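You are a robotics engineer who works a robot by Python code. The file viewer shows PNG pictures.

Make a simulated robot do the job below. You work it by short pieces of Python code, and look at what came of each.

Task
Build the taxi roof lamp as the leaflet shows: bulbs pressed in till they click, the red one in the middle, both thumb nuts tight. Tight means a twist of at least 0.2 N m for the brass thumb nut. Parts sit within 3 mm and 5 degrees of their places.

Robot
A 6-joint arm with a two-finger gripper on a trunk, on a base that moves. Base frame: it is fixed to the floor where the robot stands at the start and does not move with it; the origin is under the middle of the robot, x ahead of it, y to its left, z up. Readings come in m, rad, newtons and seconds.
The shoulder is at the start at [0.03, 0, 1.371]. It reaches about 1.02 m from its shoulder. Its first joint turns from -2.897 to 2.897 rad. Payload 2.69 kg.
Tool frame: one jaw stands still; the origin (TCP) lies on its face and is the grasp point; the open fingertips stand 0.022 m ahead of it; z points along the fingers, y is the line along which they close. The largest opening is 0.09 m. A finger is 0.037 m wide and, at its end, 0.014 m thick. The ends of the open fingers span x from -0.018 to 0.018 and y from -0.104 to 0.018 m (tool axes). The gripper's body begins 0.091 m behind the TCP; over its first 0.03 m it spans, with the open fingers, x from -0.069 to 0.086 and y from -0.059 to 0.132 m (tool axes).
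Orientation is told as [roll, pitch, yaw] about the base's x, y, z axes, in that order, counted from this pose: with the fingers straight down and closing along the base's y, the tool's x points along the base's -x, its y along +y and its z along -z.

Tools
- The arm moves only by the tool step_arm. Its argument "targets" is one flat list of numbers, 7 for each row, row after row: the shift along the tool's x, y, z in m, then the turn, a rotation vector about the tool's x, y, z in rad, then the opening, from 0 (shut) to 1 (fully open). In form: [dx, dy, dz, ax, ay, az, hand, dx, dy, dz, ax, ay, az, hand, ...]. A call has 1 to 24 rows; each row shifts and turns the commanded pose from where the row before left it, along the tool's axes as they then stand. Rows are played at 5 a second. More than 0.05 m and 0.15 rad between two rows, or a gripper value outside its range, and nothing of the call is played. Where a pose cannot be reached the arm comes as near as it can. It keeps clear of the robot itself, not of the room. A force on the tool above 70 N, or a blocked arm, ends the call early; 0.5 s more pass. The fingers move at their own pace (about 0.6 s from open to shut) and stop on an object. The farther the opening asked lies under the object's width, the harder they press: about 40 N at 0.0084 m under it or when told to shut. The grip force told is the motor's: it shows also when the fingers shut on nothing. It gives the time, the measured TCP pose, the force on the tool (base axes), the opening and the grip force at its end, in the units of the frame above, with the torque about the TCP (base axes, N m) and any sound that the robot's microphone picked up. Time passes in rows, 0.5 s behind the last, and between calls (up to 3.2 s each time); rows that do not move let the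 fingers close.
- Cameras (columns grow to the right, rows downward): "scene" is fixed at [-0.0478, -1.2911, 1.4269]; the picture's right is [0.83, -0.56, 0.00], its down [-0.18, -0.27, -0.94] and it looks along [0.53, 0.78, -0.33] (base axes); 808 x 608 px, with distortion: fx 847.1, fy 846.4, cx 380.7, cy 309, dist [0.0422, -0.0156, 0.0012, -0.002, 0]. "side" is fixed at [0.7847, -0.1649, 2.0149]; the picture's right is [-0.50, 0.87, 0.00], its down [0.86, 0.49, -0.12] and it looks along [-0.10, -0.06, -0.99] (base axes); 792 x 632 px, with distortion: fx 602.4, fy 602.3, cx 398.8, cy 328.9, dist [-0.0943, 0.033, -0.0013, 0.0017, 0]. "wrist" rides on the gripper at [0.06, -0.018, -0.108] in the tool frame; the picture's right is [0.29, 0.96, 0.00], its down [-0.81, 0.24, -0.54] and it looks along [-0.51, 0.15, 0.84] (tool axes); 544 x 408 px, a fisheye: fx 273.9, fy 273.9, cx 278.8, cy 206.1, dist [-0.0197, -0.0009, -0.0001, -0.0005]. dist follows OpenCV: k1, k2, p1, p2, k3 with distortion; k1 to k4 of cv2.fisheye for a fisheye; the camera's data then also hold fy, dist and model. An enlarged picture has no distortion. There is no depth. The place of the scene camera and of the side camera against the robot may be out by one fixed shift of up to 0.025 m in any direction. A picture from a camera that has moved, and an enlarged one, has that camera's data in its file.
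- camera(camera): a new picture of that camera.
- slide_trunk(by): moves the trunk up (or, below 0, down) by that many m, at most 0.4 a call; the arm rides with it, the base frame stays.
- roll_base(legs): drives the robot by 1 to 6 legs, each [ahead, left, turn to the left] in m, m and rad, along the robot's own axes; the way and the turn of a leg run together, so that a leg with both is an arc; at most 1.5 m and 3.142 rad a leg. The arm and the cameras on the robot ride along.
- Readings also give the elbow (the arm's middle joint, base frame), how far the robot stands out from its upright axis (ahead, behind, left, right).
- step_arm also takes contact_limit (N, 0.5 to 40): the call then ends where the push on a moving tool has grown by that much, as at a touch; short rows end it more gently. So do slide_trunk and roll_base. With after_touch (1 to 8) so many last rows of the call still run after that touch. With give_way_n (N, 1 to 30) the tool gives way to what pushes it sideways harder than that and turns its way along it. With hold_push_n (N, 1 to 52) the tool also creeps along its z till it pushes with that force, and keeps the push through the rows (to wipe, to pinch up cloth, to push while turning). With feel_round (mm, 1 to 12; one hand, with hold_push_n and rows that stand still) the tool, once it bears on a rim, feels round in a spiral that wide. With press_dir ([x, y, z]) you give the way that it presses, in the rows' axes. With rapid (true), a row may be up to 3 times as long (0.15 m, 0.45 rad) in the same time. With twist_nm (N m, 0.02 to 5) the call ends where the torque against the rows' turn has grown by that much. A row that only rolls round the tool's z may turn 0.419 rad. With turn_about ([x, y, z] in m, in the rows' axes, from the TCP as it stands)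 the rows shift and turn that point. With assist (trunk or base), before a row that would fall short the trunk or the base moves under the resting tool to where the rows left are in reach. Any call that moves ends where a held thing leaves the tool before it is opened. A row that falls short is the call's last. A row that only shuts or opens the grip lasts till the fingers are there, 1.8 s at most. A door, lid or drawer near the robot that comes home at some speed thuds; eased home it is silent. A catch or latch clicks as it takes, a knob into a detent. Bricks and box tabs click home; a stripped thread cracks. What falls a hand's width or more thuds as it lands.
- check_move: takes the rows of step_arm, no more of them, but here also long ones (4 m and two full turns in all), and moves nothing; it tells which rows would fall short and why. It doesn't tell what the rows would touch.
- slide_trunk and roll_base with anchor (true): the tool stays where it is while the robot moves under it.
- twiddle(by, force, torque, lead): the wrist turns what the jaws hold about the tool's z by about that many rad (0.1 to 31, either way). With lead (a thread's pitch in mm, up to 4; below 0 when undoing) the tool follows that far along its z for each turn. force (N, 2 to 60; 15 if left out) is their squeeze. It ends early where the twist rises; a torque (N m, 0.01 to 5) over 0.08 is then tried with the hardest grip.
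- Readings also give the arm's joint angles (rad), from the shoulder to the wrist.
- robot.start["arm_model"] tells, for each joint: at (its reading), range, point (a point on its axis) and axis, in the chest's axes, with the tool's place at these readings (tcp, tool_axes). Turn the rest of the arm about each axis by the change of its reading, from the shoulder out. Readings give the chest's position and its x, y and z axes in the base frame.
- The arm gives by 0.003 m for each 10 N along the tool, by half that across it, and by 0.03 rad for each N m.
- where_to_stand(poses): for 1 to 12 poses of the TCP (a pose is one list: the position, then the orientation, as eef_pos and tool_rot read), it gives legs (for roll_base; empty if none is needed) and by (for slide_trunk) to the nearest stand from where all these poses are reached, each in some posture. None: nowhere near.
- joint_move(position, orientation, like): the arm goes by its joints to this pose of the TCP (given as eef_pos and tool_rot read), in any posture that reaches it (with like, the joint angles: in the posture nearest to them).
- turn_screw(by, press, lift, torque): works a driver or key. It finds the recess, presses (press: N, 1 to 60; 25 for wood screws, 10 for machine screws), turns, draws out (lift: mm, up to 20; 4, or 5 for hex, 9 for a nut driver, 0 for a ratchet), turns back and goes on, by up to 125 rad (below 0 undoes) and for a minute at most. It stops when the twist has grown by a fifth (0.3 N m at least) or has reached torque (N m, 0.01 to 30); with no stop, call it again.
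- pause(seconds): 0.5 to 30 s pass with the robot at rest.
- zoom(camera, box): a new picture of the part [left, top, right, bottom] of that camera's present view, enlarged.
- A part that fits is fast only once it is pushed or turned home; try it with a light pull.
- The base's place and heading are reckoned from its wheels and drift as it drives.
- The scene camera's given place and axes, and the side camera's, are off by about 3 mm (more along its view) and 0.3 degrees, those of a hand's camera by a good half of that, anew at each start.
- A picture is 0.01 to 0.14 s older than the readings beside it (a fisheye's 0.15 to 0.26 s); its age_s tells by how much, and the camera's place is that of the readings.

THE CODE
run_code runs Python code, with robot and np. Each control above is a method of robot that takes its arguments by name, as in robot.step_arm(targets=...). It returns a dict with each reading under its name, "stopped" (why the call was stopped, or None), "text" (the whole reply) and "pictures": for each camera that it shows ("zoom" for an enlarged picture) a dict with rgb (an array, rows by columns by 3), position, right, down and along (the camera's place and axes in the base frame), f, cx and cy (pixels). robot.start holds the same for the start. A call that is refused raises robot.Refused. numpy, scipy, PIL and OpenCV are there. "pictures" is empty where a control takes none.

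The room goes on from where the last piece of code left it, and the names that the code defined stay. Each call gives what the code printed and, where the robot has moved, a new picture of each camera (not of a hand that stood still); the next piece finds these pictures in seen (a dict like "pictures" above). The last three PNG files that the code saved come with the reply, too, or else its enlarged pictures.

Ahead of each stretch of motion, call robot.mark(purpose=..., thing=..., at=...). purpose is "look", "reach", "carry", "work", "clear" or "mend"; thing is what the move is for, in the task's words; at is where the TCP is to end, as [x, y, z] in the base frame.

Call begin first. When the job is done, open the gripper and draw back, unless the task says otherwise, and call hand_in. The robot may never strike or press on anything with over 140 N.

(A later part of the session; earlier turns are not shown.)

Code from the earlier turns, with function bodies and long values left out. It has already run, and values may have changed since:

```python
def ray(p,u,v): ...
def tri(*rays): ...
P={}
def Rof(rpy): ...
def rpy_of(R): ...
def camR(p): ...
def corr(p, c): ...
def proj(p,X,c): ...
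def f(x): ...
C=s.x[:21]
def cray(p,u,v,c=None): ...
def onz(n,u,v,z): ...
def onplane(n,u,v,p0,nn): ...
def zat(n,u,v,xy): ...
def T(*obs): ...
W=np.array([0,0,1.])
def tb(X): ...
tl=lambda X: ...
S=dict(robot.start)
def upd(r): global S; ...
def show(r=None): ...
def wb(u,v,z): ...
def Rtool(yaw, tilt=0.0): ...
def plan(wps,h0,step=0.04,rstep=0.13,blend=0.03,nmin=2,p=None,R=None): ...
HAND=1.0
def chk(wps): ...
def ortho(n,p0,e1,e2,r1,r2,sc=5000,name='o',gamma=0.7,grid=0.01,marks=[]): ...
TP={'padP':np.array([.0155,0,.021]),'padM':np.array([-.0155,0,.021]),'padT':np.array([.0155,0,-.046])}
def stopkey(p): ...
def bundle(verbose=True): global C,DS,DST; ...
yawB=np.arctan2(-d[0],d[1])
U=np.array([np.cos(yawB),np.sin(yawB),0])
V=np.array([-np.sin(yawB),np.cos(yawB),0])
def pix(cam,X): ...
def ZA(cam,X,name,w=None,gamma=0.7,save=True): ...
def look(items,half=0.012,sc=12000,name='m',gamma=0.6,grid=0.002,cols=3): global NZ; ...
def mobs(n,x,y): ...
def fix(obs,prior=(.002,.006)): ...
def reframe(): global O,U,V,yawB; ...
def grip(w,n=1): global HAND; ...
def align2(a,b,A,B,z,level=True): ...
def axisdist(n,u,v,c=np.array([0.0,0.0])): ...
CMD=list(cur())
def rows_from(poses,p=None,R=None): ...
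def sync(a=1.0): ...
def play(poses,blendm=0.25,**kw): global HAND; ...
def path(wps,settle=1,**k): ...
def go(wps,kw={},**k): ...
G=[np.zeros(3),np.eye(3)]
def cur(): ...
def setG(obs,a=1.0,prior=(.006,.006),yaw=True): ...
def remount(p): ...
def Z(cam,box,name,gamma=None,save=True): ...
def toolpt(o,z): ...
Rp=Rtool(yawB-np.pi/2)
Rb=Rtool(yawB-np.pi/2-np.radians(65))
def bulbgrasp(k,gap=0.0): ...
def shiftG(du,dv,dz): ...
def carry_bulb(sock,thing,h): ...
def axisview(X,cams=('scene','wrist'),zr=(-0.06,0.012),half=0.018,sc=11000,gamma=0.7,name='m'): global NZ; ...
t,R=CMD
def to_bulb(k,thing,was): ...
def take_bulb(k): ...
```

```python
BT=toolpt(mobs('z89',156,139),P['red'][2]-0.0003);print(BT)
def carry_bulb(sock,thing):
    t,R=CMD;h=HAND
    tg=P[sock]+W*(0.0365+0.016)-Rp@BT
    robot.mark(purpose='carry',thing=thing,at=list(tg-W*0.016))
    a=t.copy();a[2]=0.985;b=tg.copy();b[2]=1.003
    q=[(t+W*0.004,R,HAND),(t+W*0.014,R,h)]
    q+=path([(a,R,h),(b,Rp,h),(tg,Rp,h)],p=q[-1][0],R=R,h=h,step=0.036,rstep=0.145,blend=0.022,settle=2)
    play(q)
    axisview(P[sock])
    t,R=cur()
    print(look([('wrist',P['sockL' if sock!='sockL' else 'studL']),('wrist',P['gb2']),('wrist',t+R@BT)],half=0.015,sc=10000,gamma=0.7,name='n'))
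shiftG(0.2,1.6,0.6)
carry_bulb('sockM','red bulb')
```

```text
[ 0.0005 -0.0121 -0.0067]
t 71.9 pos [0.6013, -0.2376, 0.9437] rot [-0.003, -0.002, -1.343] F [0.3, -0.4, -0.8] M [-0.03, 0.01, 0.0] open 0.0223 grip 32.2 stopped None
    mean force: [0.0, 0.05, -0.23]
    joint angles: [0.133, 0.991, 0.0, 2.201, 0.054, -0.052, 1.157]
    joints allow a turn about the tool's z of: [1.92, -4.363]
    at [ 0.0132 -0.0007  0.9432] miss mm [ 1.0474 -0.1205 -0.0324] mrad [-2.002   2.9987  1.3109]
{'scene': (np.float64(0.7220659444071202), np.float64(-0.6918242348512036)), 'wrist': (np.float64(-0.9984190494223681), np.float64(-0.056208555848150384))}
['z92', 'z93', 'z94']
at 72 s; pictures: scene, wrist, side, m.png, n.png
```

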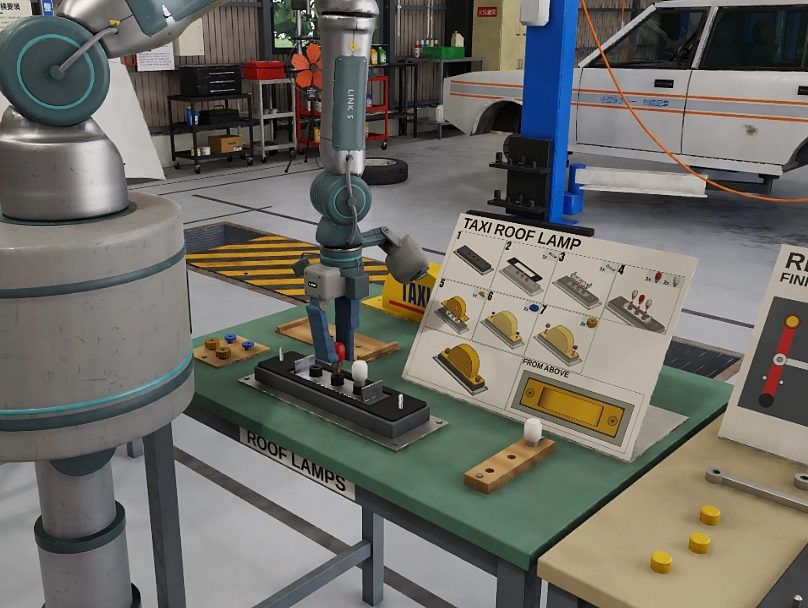

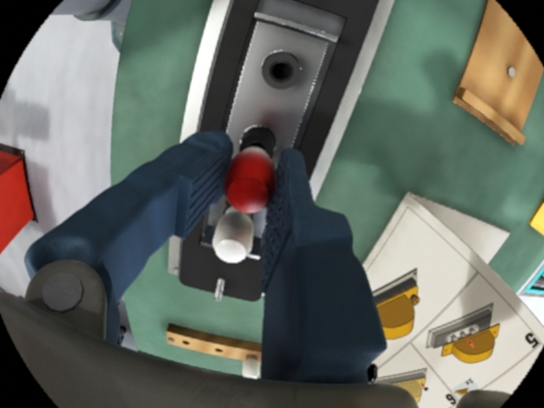

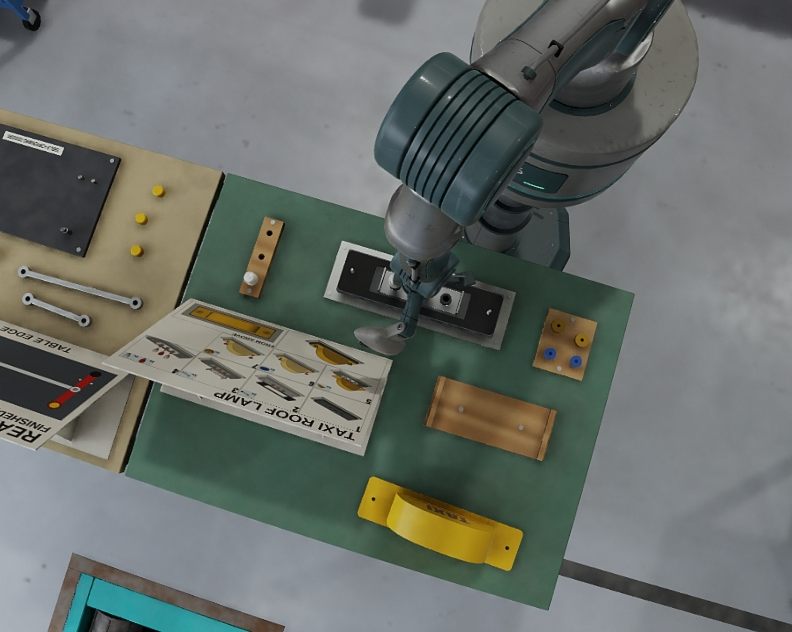

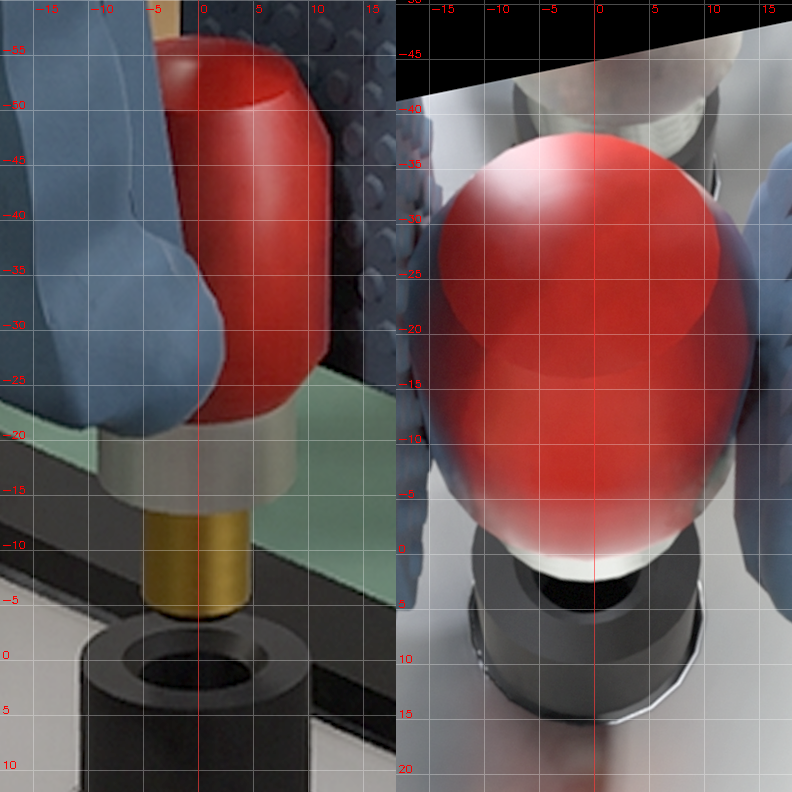

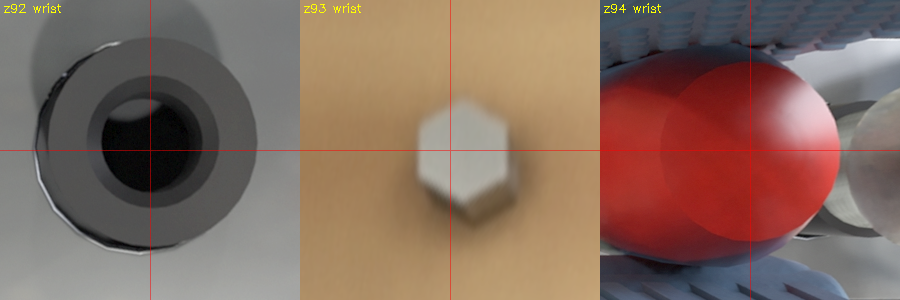

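```python
def press_bulb(sock,thing,du,dv,depth):
    t,R=CMD;t2=t+U*du+V*dv
    robot.mark(purpose='work',thing=thing,at=list(t2-W*depth))
    r=play([(t2-W*d,R,HAND) for d in np.linspace(0,depth+0.002,9)[1:]],contact_limit=6)
    if 'snap' in r['text']:
        t,R=CMD;play([(t+W*0.001,R,HAND)]*3,blendm=0)
    axisview(P[sock])
press_bulb('sockM','red bulb',0.0002,0.0,0.017)
```

```text
t 74.2 pos [0.5999, -0.2374, 0.9284] rot [-0.001, -0.002, -1.345] F [0.8, 2.9, -0.7] M [0.09, -0.12, -0.02] open 0.0223 grip 32.4 stopped stopped in row 8: the force on the tool changed by as much as was asked; the commanded pose now lies on the row's line, as far along as the tool got
    joint angles: [0.134, 1.037, 0.0, 2.18, 0.014, -0.077, 1.197]
    joints allow a turn about the tool's z of: [1.92, -4.363]
    heard: snap
    stopped in row 8: the force on the tool changed by as much as was asked; the commanded pose now lies on the row's line, as far along as the tool got
    at [ 0.0118 -0.0002  0.9279] miss mm [-0.7338  0.4189  3.6757] mrad [-1.4996  0.2505 -1.0143]
t 74.8 pos [0.5999, -0.2374, 0.9285] rot [-0.001, 0.001, -1.345] F [1.1, 2.2, -5.8] M [0.06, -0.13, -0.03] open 0.0223 grip 32.5 stopped None
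    mean force: [0.69, 2.59, -5.09]
    joint angles: [0.134, 1.037, 0.0, 2.182, 0.003, -0.08, 1.208]
    joints allow a turn about the tool's z of: [1.92, -4.363]
    at [ 0.0118 -0.0002  0.928 ] miss mm [ 0.   0.  -0.9] mrad [ 3.     -0.0021 -0.    ]
{'scene': (np.float64(0.7220659444071202), np.float64(-0.6918242348512036)), 'wrist': (np.float64(-0.9968573805767392), np.float64(-0.0792171874638456))}
at 75 s; pictures: scene, wrist, side, m.png
```

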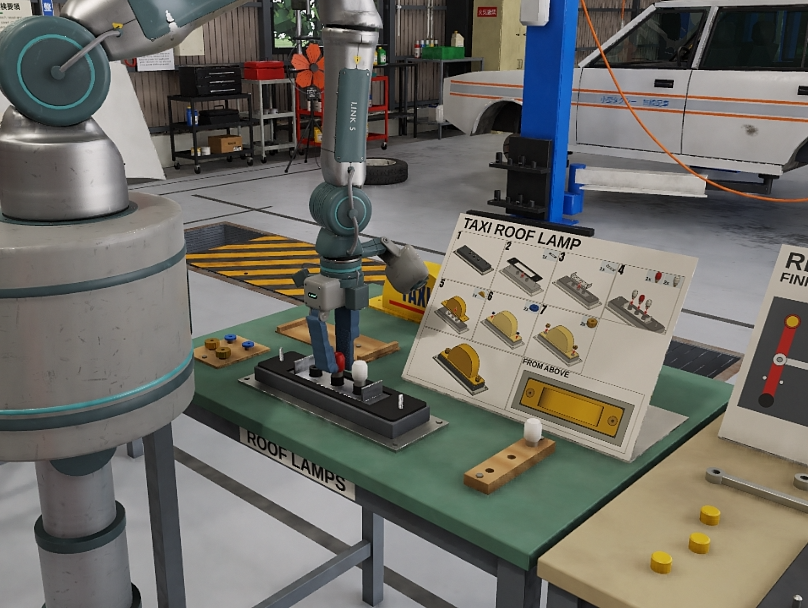

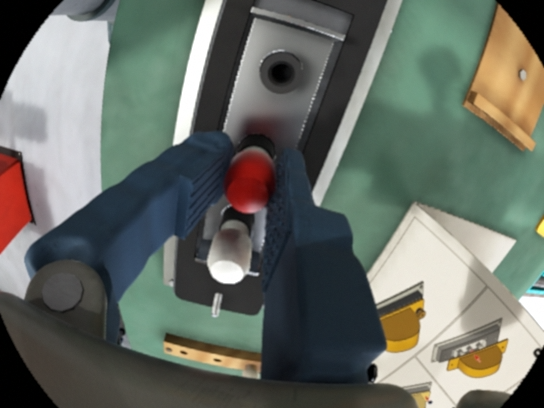

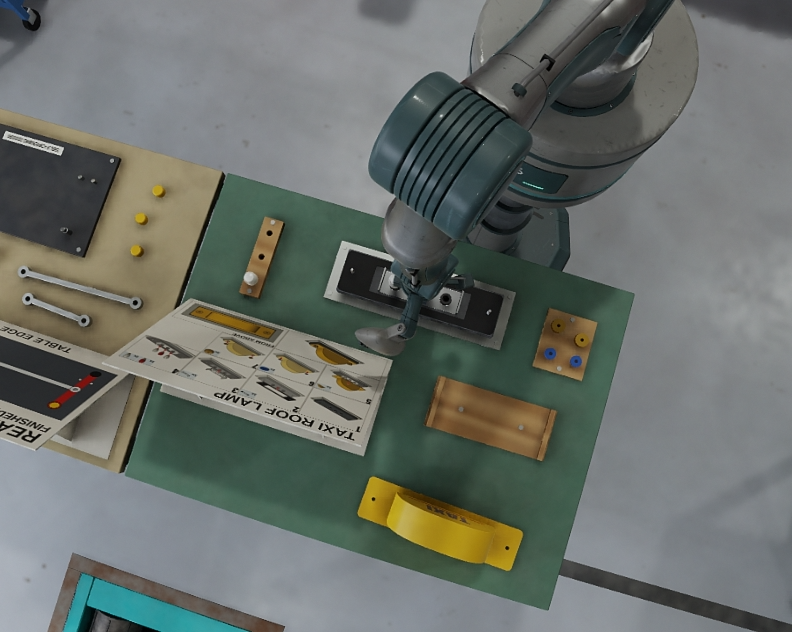

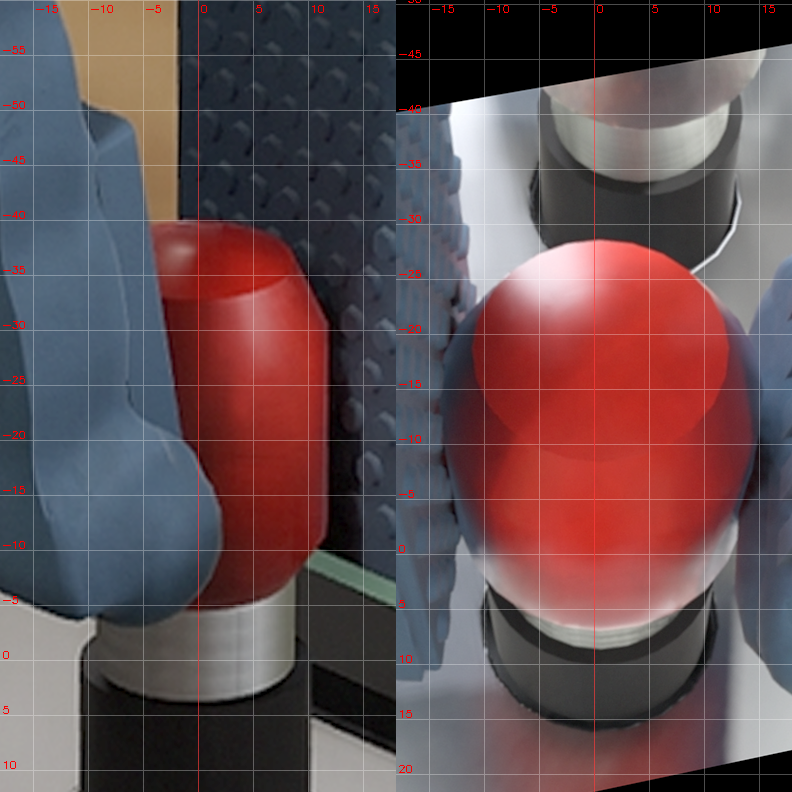

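```python
shiftG(-0.2,-1.6,-0.6)
to_bulb('wh2','white bulb','red bulb')
```

```text
t 76.8 pos [0.6025, -0.2377, 0.9288] rot [-0.003, 0.001, -1.345] F [0.1, -0.6, 0.5] M [0.02, 0.0, -0.02] open 0.0387 grip 0.1 stopped None
    joint angles: [0.133, 1.033, 0.0, 2.176, 0.009, -0.07, 1.204]
    joints allow a turn about the tool's z of: [1.92, -4.363]
    at [ 0.0141 -0.0026  0.9277] miss mm [-0.5338 -0.8741 -0.597 ] mrad [ 3.0014  1.9979 -0.001 ]
t 81.0 pos [0.7371, -0.5473, 0.9322] rot [-0.002, 0.003, -2.479] F [-0.9, 0.1, -0.1] M [0.0, 0.02, 0.0] open 0.0387 grip 0.0 stopped None
    joint angles: [0.611, 1.229, 0.0, 1.356, 0.005, 0.553, 1.864]
    joints allow a turn about the tool's z of: [1.047, -4.887]
    at [ 0.0757 -0.3345  0.9311] miss mm [-0.3033  0.0432 -0.4741] mrad [ 3.0803 -1.874  -0.2191]
['z97', 'z98', 'z99']
[460.7032 311.7927]
at 81 s; pictures: scene, wrist, side, m.png, a.png
```

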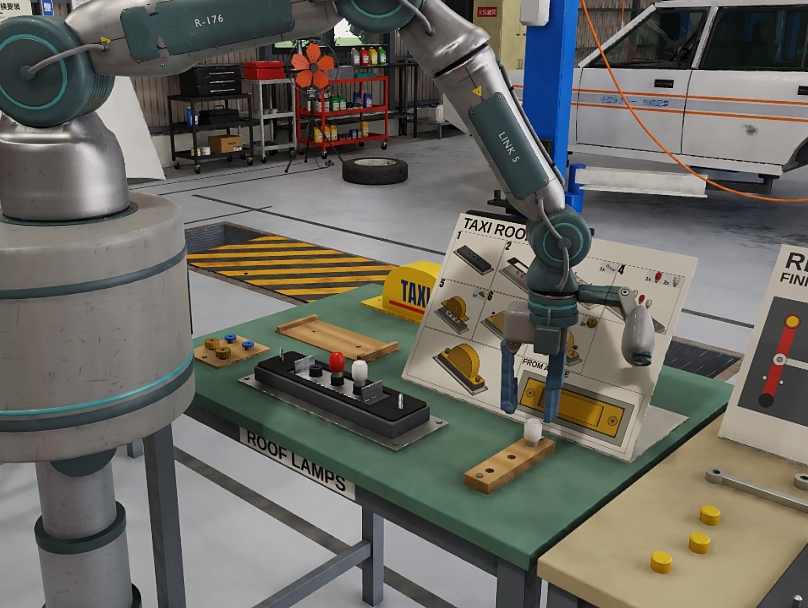

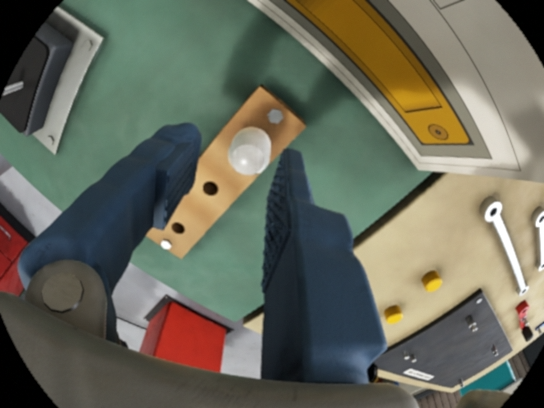

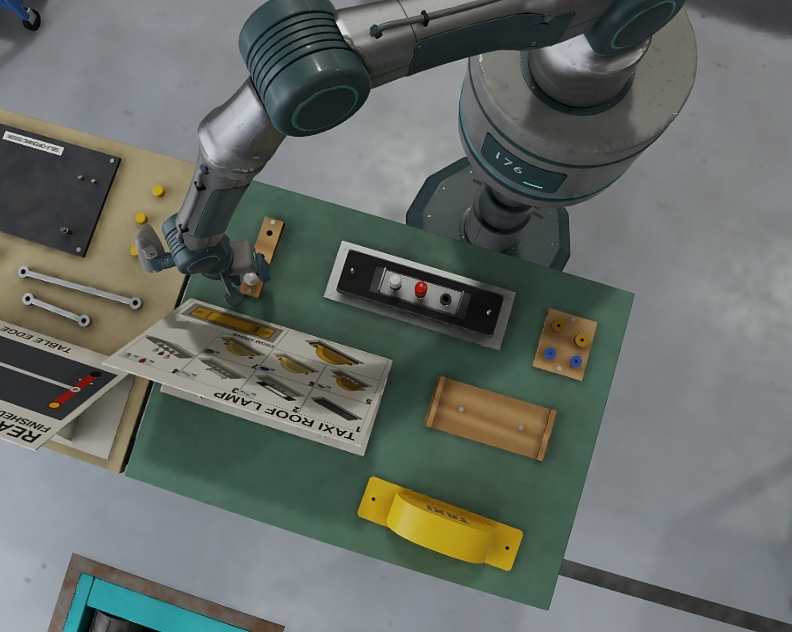

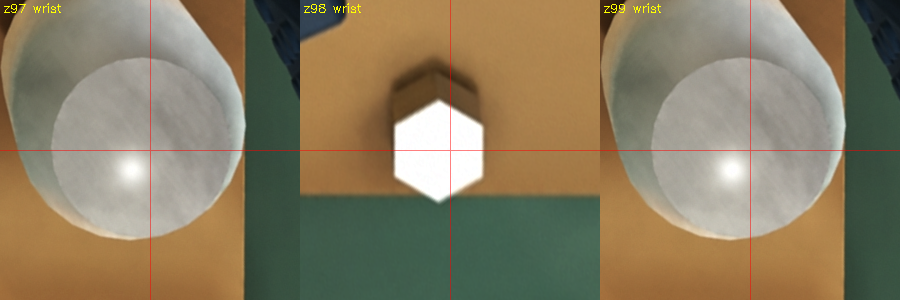

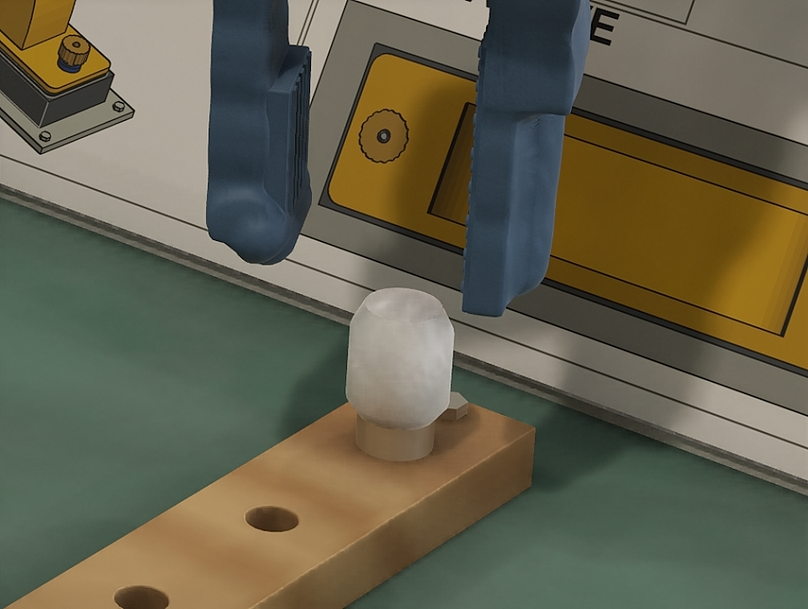

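```python
shiftG(0,-0.4,-0.3)
take_bulb('wh2')
```

```text
t 82.4 pos [0.7355, -0.5454, 0.8953] rot [-0.002, 0.003, -2.477] F [-0.5, 0.1, 0.4] M [-0.02, -0.03, 0.04] open 0.0321 grip 0.1 stopped None
    joint angles: [0.609, 1.302, 0.0, 1.312, 0.005, 0.524, 1.864]
    joints allow a turn about the tool's z of: [1.047, -4.887]
    at [ 0.0746 -0.3327  0.8939] miss mm [-0.2948 -0.593  -1.6741] mrad [ 3.0821 -1.8709  1.7809]
t 83.2 pos [0.734, -0.5465, 0.8967] rot [-0.004, 0.003, -2.479] F [0.1, 0.7, -0.9] M [0.03, 0.01, 0.0] open 0.0225 grip 32.6 stopped None
    mean force: [-0.08, -0.46, -0.13]
    joint angles: [0.611, 1.3, 0.0, 1.314, 0.007, 0.525, 1.864]
    joints allow a turn about the tool's z of: [1.047, -4.887]
['z100']
[439.8628 453.733 ]
at 83 s; pictures: scene, wrist, side, m.png, a.png
```

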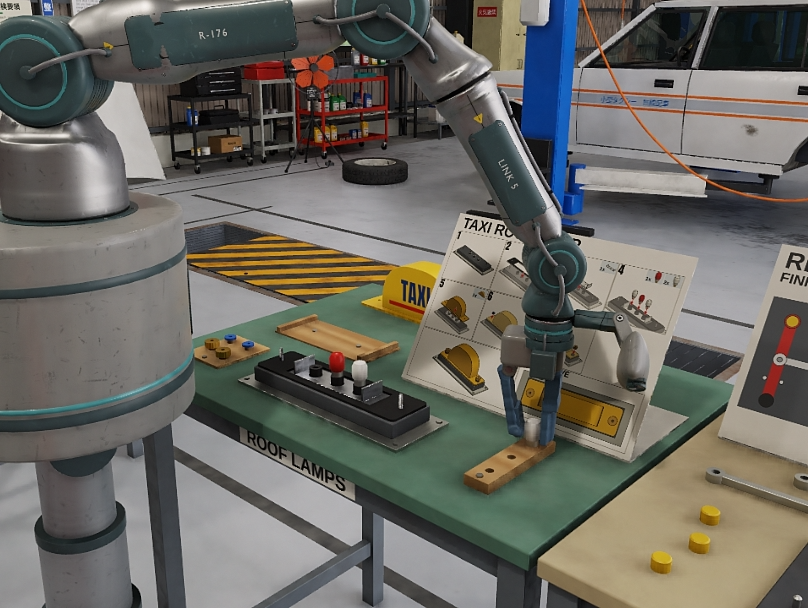

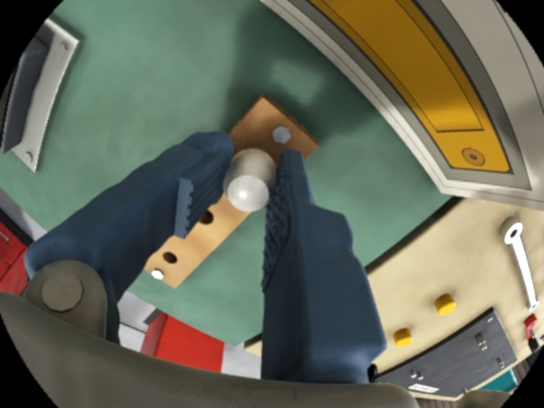

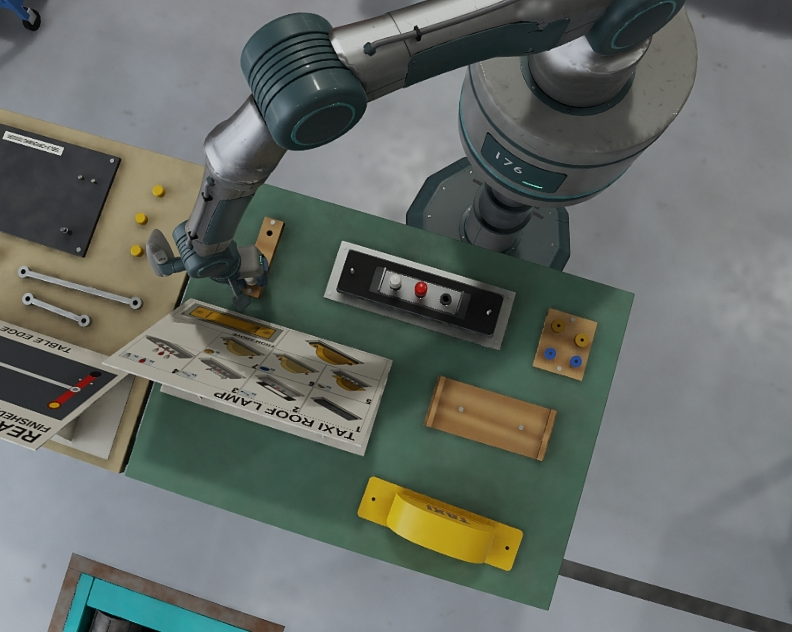

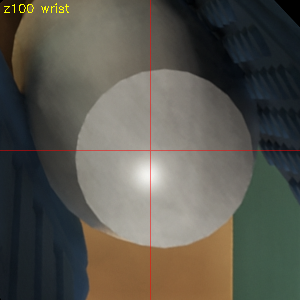

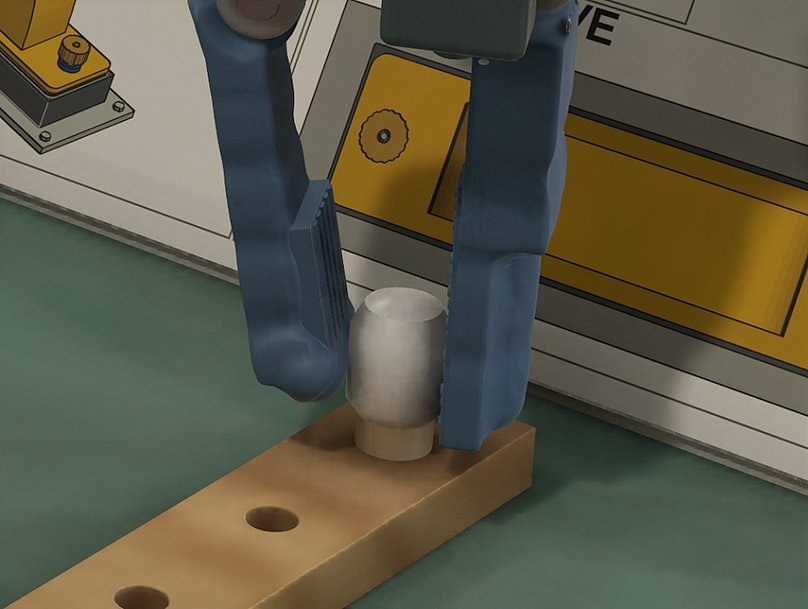

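```python
BT=toolpt(mobs('z100',165,158.5),P['wh2'][2]-0.0004);print(BT)
shiftG(0.2,2.0,0.9)
carry_bulb('sockL','white bulb')
```

```text
[ 0.0008 -0.0122 -0.006 ]
t 88.1 pos [0.5884, -0.1903, 0.9453] rot [0.0, 0.0, -1.346] F [-0.1, 0.1, -0.3] M [0.0, -0.01, -0.04] open 0.0225 grip 33.0 stopped None
    mean force: [-0.27, -0.49, -0.12]
    joint angles: [0.007, 0.99, 0.0, 2.243, 0.002, -0.093, 1.339]
    joints allow a turn about the tool's z of: [1.745, -4.363]
    at [0.0112 0.0483 0.9448] miss mm [-0.9926 -0.9716  0.8895] mrad [ 0.      0.     -1.6861]
{'scene': (np.float64(0.7405839767150382), np.float64(-0.6719638185445254)), 'wrist': (np.float64(-0.9956562432085176), np.float64(-0.09310556030603712))}
['z103', 'z104', 'z105']
at 88 s; pictures: scene, wrist, side, m.png, n.png
```

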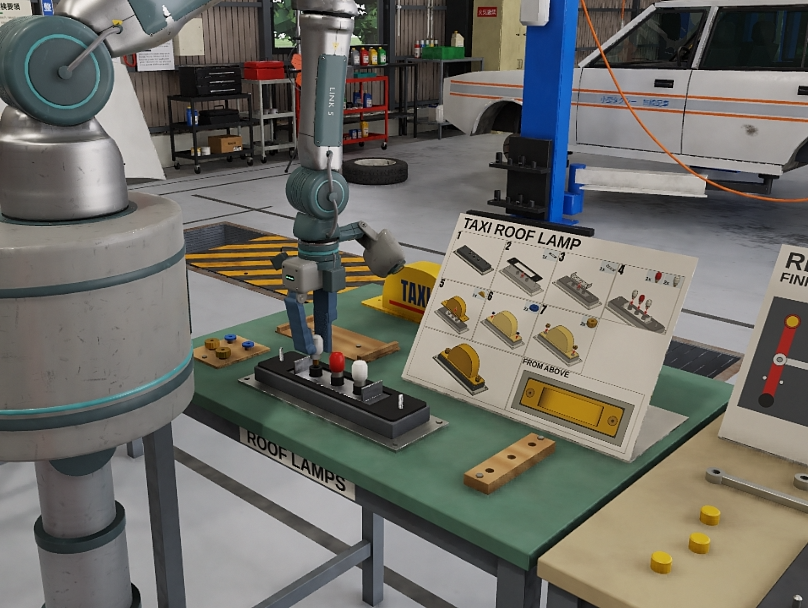

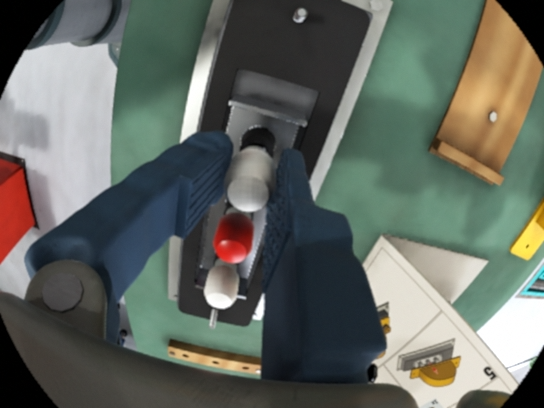

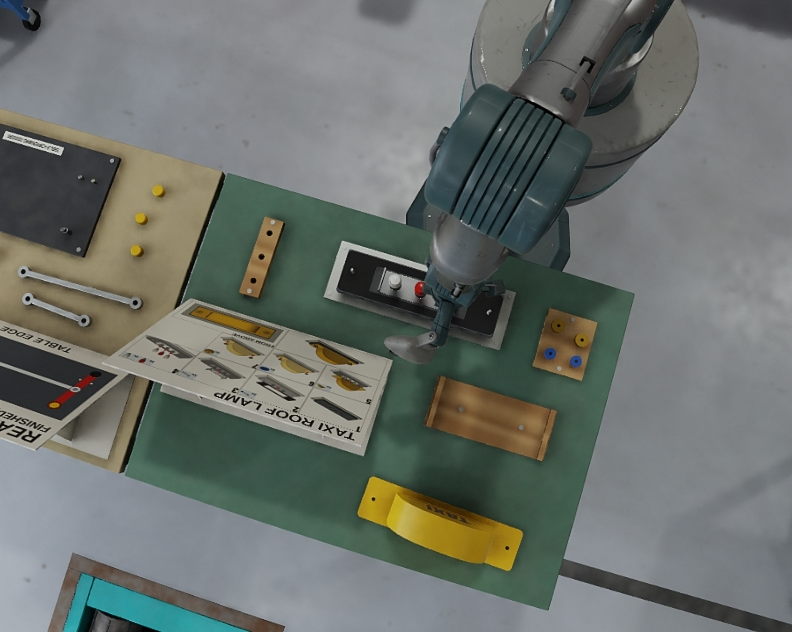

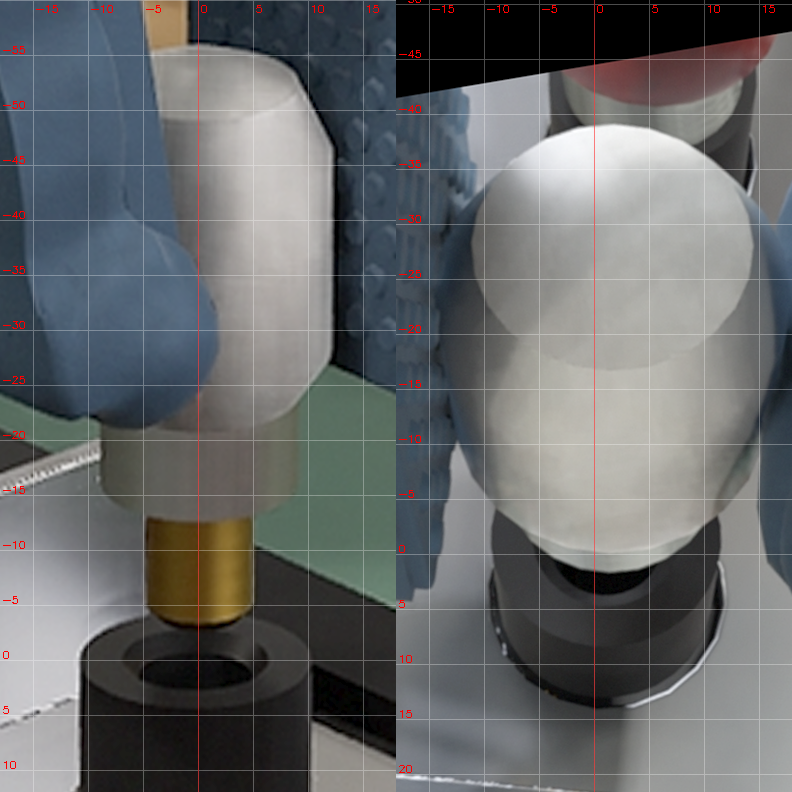

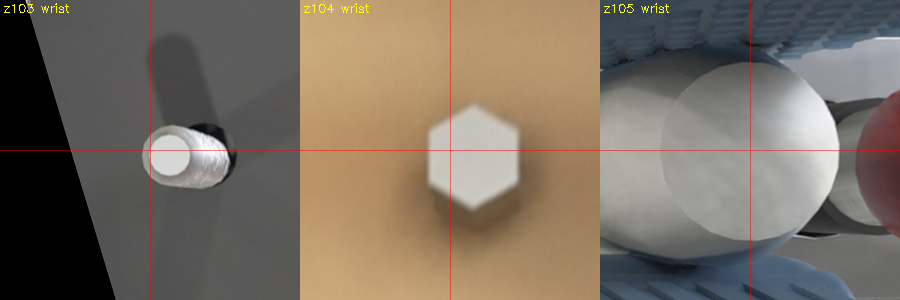

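```python
press_bulb('sockL','white bulb',0.0,0.0002,0.0165)
```

```text
t 90.4 pos [0.5888, -0.1897, 0.9274] rot [0.002, 0.0, -1.346] F [1.7, 2.2, -1.8] M [0.05, -0.03, -0.01] open 0.0225 grip 32.6 stopped stopped in row 8: the force on the tool changed by as much as was asked; the commanded pose now lies on the row's line, as far along as the tool got
    joint angles: [0.007, 1.033, 0.0, 2.224, -0.009, -0.119, 1.349]
    joints allow a turn about the tool's z of: [1.745, -4.363]
    heard: snap
    stopped in row 8: the force on the tool changed by as much as was asked; the commanded pose now lies on the row's line, as far along as the tool got
    at [0.0117 0.0488 0.9269] miss mm [-0.22   -0.4339  1.2671] mrad [-0.0021 -2.     -1.2646]
t 91.1 pos [0.5888, -0.1897, 0.9274] rot [0.002, 0.0, -1.346] F [2.3, 2.0, -2.7] M [0.04, -0.07, -0.01] open 0.0225 grip 32.6 stopped None
    mean force: [1.4, 1.28, -2.58]
    joint angles: [0.007, 1.033, 0.0, 2.224, -0.005, -0.12, 1.346]
    joints allow a turn about the tool's z of: [1.745, -4.363]
    at [0.0117 0.0488 0.9269] miss mm [ 0.  0. -1.] mrad [ 0.  0. -0.]
{'scene': (np.float64(0.7405839767150382), np.float64(-0.6719638185445254)), 'wrist': (np.float64(-0.9961903406242117), np.float64(-0.08720553449762891))}
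at 91 s; pictures: scene, wrist, side, m.png
```

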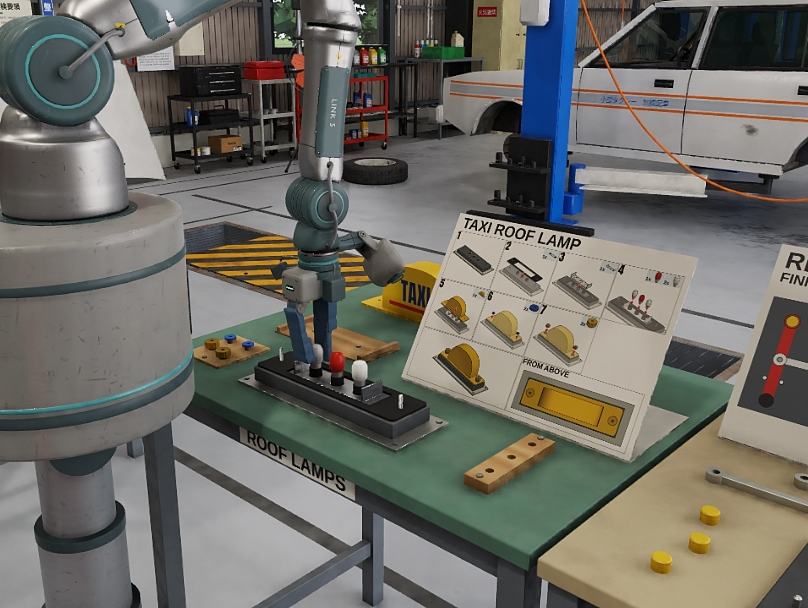

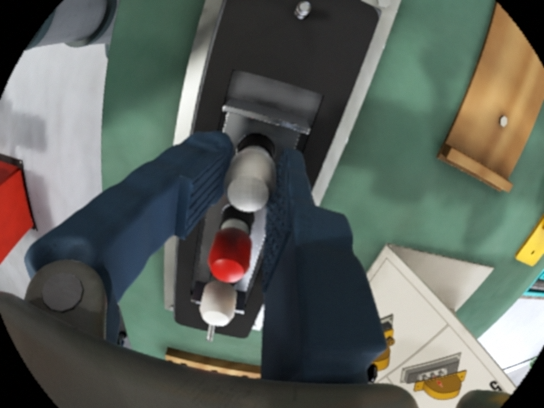

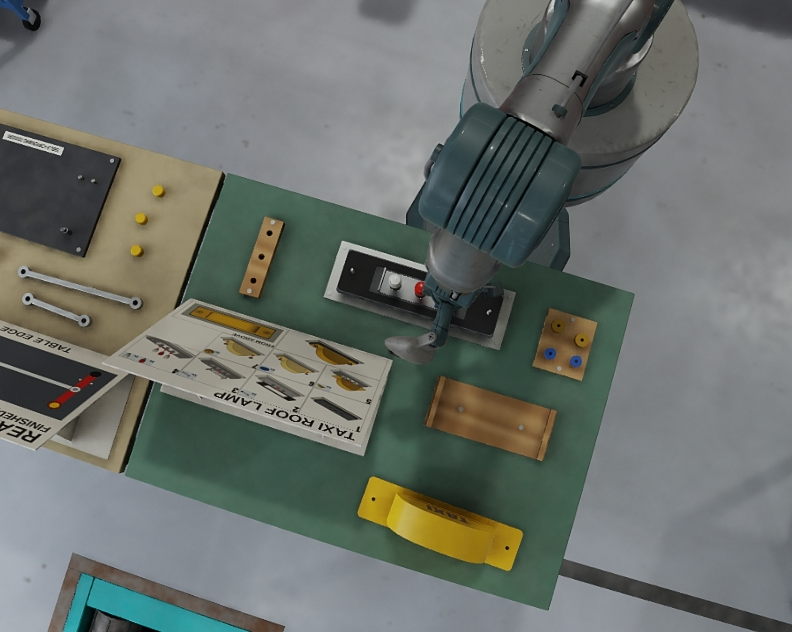

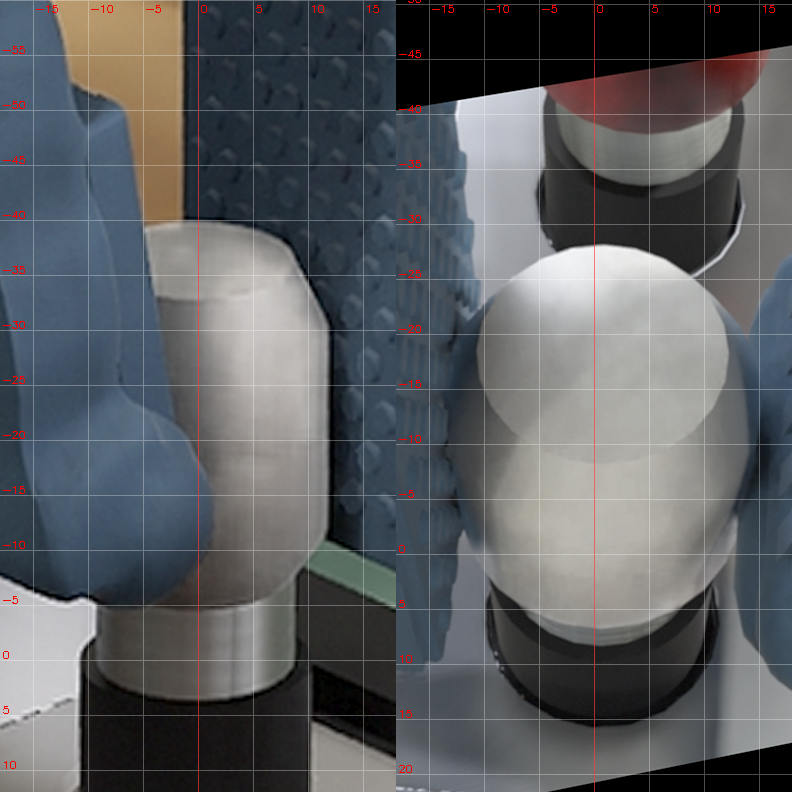

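```python
dc=(P['domeL']+P['domeR'])/2;dv_=(P['domeL']-P['domeR']);print(np.linalg.norm(dv_));dv_/=np.linalg.norm(dv_);du_=np.cross(dv_,W)
yawD=np.arctan2(du_[1],du_[0]);print(tb(dc),yawD-yawB)
f0=onz('s7',252,399,dc[2]);print('front face',(f0-dc)@du_,(f0-dc)@dv_)
ortho('s7',dc+du_*((f0-dc)@du_),-dv_,-W,(-0.16,0.06),(-0.14,0.01),sc=4000,name='o',gamma=0.9)
Rd=Rtool(yawD-np.pi/2)
def chk(wps):
    print(robot.check_move(targets=rows_from(wps))['text'].split('clock')[0])
for z in (0.93,0.95):
    g=dc*[1,1,0]+du_*0.032+W*z
    chk([(wb(0.02,0.05,1.05),Rp,1),(g+W*0.09,Rd,1),(g,Rd,1)])
sh=G[1]@(np.array(S['chest position'])+np.array(S['chest axes']).T@np.array([0.0276,0.0027,0.0007]))+G[0];print(tb(sh),np.linalg.norm(g+W*0.238-sh))
```

```text
0.2705806755058877
[0.4103 0.1643 0.8536] -0.054636859075574
front face -0.028025006248350845 0.09843862956228878
would fall short: row 2, 3 (row 2: the arm is stretched; short by 0.014 m and 0.0 rad; no clear posture reaches the last pose from here; it does with the base 0.1 m ahead and 0.0 to the left; it does with the tool turned by [0.087, -0.524, 0.0] rad about the base axes; with assist the robot looks for a place from which the rows are in reach)
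would fall short: row 2, 3 (row 2: the arm is stretched; short by 0.011 m and 0.0 rad; no clear posture reaches the last pose from here; it does with the base 0.1 m ahead and 0.0 to the left; it does with the tool turned by [0.087, -0.524, 0.0] rad about the base axes; with assist the robot looks for a place from which the rows are in reach)
[-0.3436  0.1354  1.3707] 0.8072922508696236
at 91 s; pictures: scene, wrist, side, o.png
```

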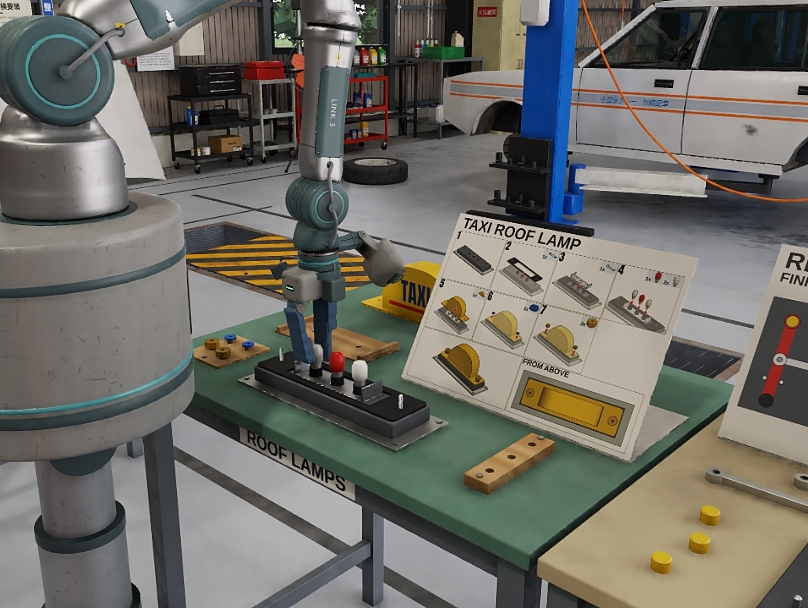

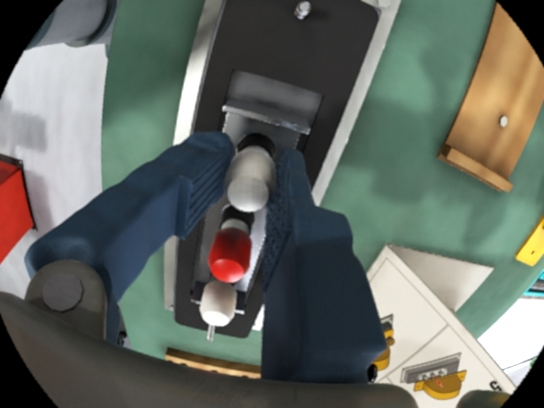

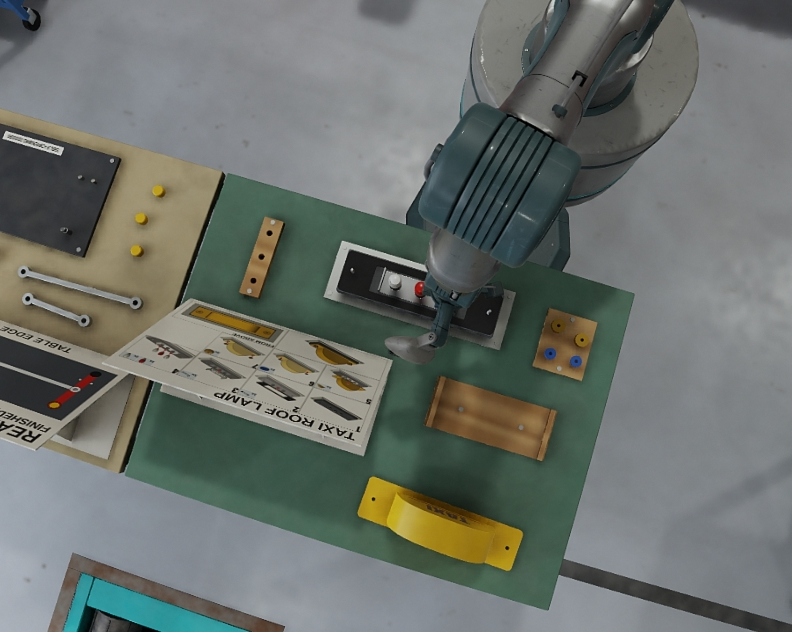

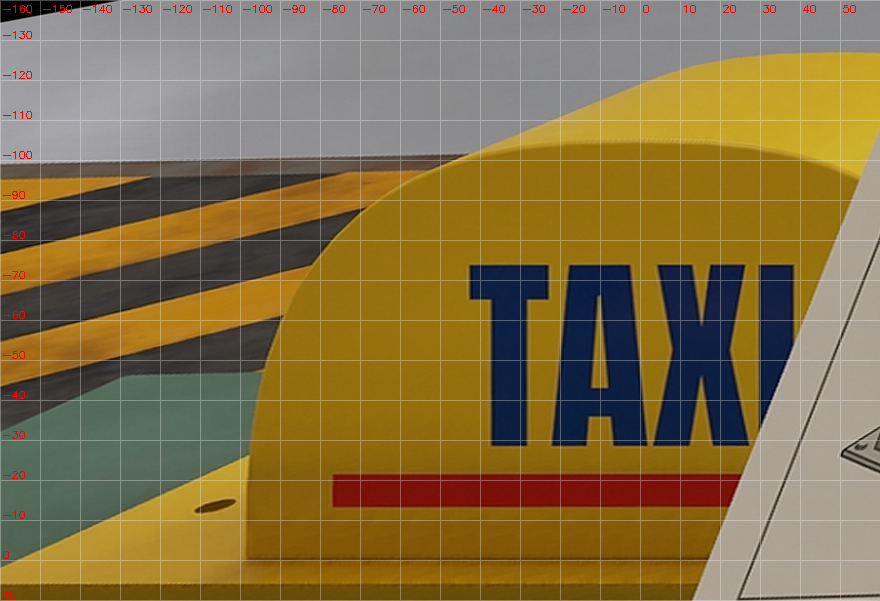

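```python
t,R=CMD;h=0.04/0.09
robot.mark(purpose='clear',thing='white bulb',at=list(wb(0.13,0.2,1.04)))
t1=t+R[:,1]*0.003;a=t1.copy();a[2]=1.01
q=[(t-W*0.0008,R,h),(t1,R,h)]+path([(a,R,0.5),(wb(0.13,0.2,1.04),Rd,0.92)],p=t1,R=R,h=h,settle=0,blend=0.035)
play(q)
dg=dc*[1,1,0]+du_*0.0288+W*0.917
robot.mark(purpose='reach',thing='dome',at=list(dg))
if not S['stopped']:
    d=(U*0.056-V*0.043)[:2];rh=S['robot x, y, heading'][2]
    leg=[float(d[0]*np.cos(rh)+d[1]*np.sin(rh)),float(-d[0]*np.sin(rh)+d[1]*np.cos(rh)),0.0];print(leg)
    r=upd(robot.roll_base(legs=[leg]));print(r['text']);sync();print(tb(cur()[0]))
    ks=['studL','gb1','gb2','wasA','domeL','domeR']
    print(look([('wrist',P[k]) for k in ks],half=0.015,sc=10000,gamma=0.8))
```

```text
t 95.2 pos [0.6693, -0.0141, 1.0421] rot [-0.001, 0.003, -1.399] F [0.3, 0.3, 0.5] M [-0.04, 0.0, 0.01] open 0.0837 grip 0.1 stopped None
    joint angles: [-0.365, 0.803, 0.0, 2.005, 0.003, 0.332, 1.763]
    joints allow a turn about the tool's z of: [1.222, -4.712]
    at [0.1296 0.2019 1.0416] miss mm [-0.391   1.8583  1.635 ] mrad [ 3.0502  0.8346 -0.0478]
[0.0641097375454495, -0.02957941094500668, 0.0]
clock: 96.8
eef_pos: [0.733, -0.0444, 1.0433]
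tool_rot: [-0.002, 0.0, -1.398]
ft_force: [-0.2, -0.2, -0.6]
torque: [0.01, -0.02, 0.0]
opening: 0.0837
grip_force: 0.1
joint angles: [-0.365, 0.805, 0.0, 2.007, 0.003, 0.33, 1.763]
elbow: [0.5827, -0.1015, 1.6267]
trunk travel left (down, up): [-0.44, 0.1]
robot x, y, heading: [0.252, -0.2154, 0.005]
stands out: [0.63, 0.27, 0.27, 0.27]
chest position: [0.2571, -0.2155, 1.3701]
chest axes: [[1.0, 0.0028, -0.0029], [-0.0028, 1.0, -0.0011], [0.0029, 0.0011, 1.0]]
[0.1849 0.158  1.0428]
['z108', 'z109', 'z110', 'z111', 'z112', 'z113']
at 97 s; pictures: scene, wrist, side, m.png
```

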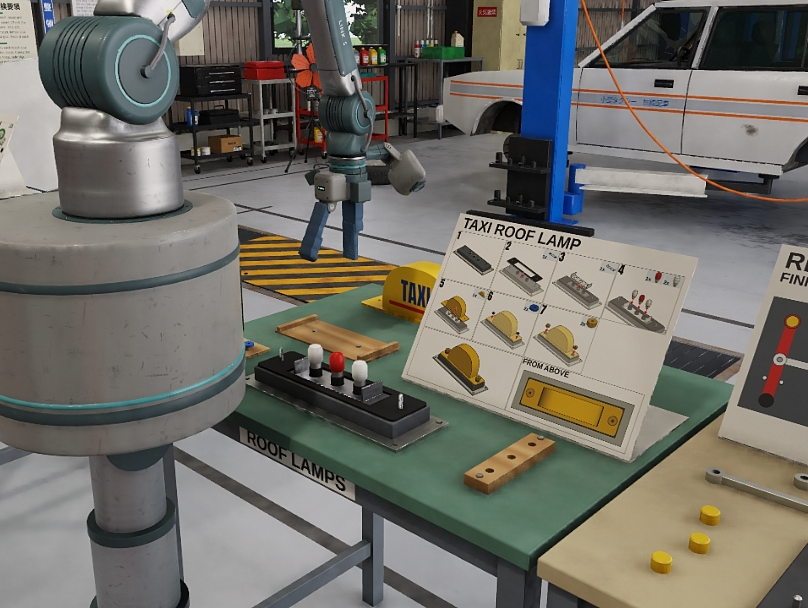

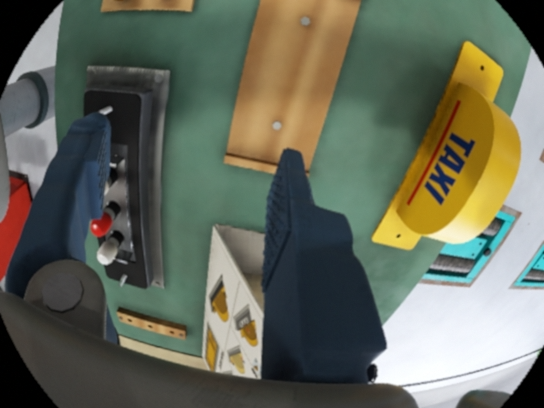

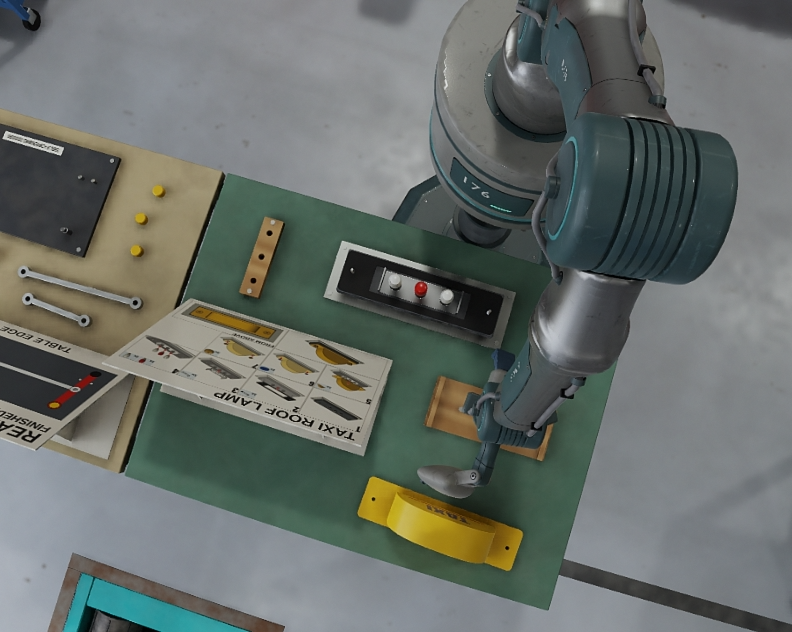

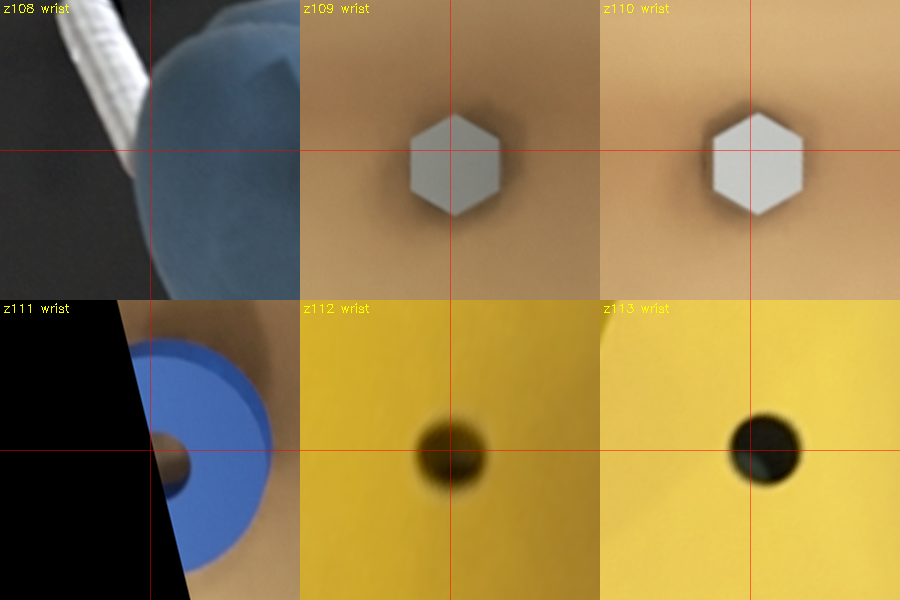

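```python
obs=[(P[k],mobs(*o)) for k,o in [('gb1',('z109',455,164.5)),('gb2',('z110',758,164)),('wasA',('z111',156,466)),('domeL',('z112',451,455)),('domeR',('z113',765.5,450))]]
setG(obs,0.8)
b=dg+du_*0.005
q=path([(b*[1,1,0]+W*1.03,Rd,HAND),(b+W*0.012,Rd,HAND),(dg+du_*0.001,Rd,HAND)],blend=0.04,step=0.035)
print(robot.check_move(targets=rows_from(q))['text'].split('\n')[0])
play(q)
ks=['domeL','domeR']
print(look([(c,P[k]) for k in ks for c in ['wrist','side','scene']],half=0.015,sc=10000,gamma=0.8))
ZA('wrist',dg-du_*0.028+W*0.03,'b',260,0.8);
```

```text
fix dt(uvz) mm [ 1.9309  0.2429 -0.8269] dr mrad [ 1.8104  2.7192 -0.5797] cost 0.2
every row is in reach
t 100.4 pos [0.9813, 0.0179, 0.9176] rot [-0.002, 0.0, -1.398] F [0.4, 0.4, -0.9] M [-0.01, 0.02, 0.02] open 0.0837 grip 0.1 stopped None
    joint angles: [-0.323, 1.522, 0.0, 0.686, 0.002, 0.93, 1.723]
    joints allow a turn about the tool's z of: [1.222, -4.712]
    at [0.4424 0.1631 0.9165] miss mm [ 2.3077  0.4226 -0.5264] mrad [0.1087 1.997  0.487 ]
['z114', 'z115', 'z116', 'z117', 'z118', 'z119']
at 100 s; pictures: scene, wrist, side, m.png, b.png
```

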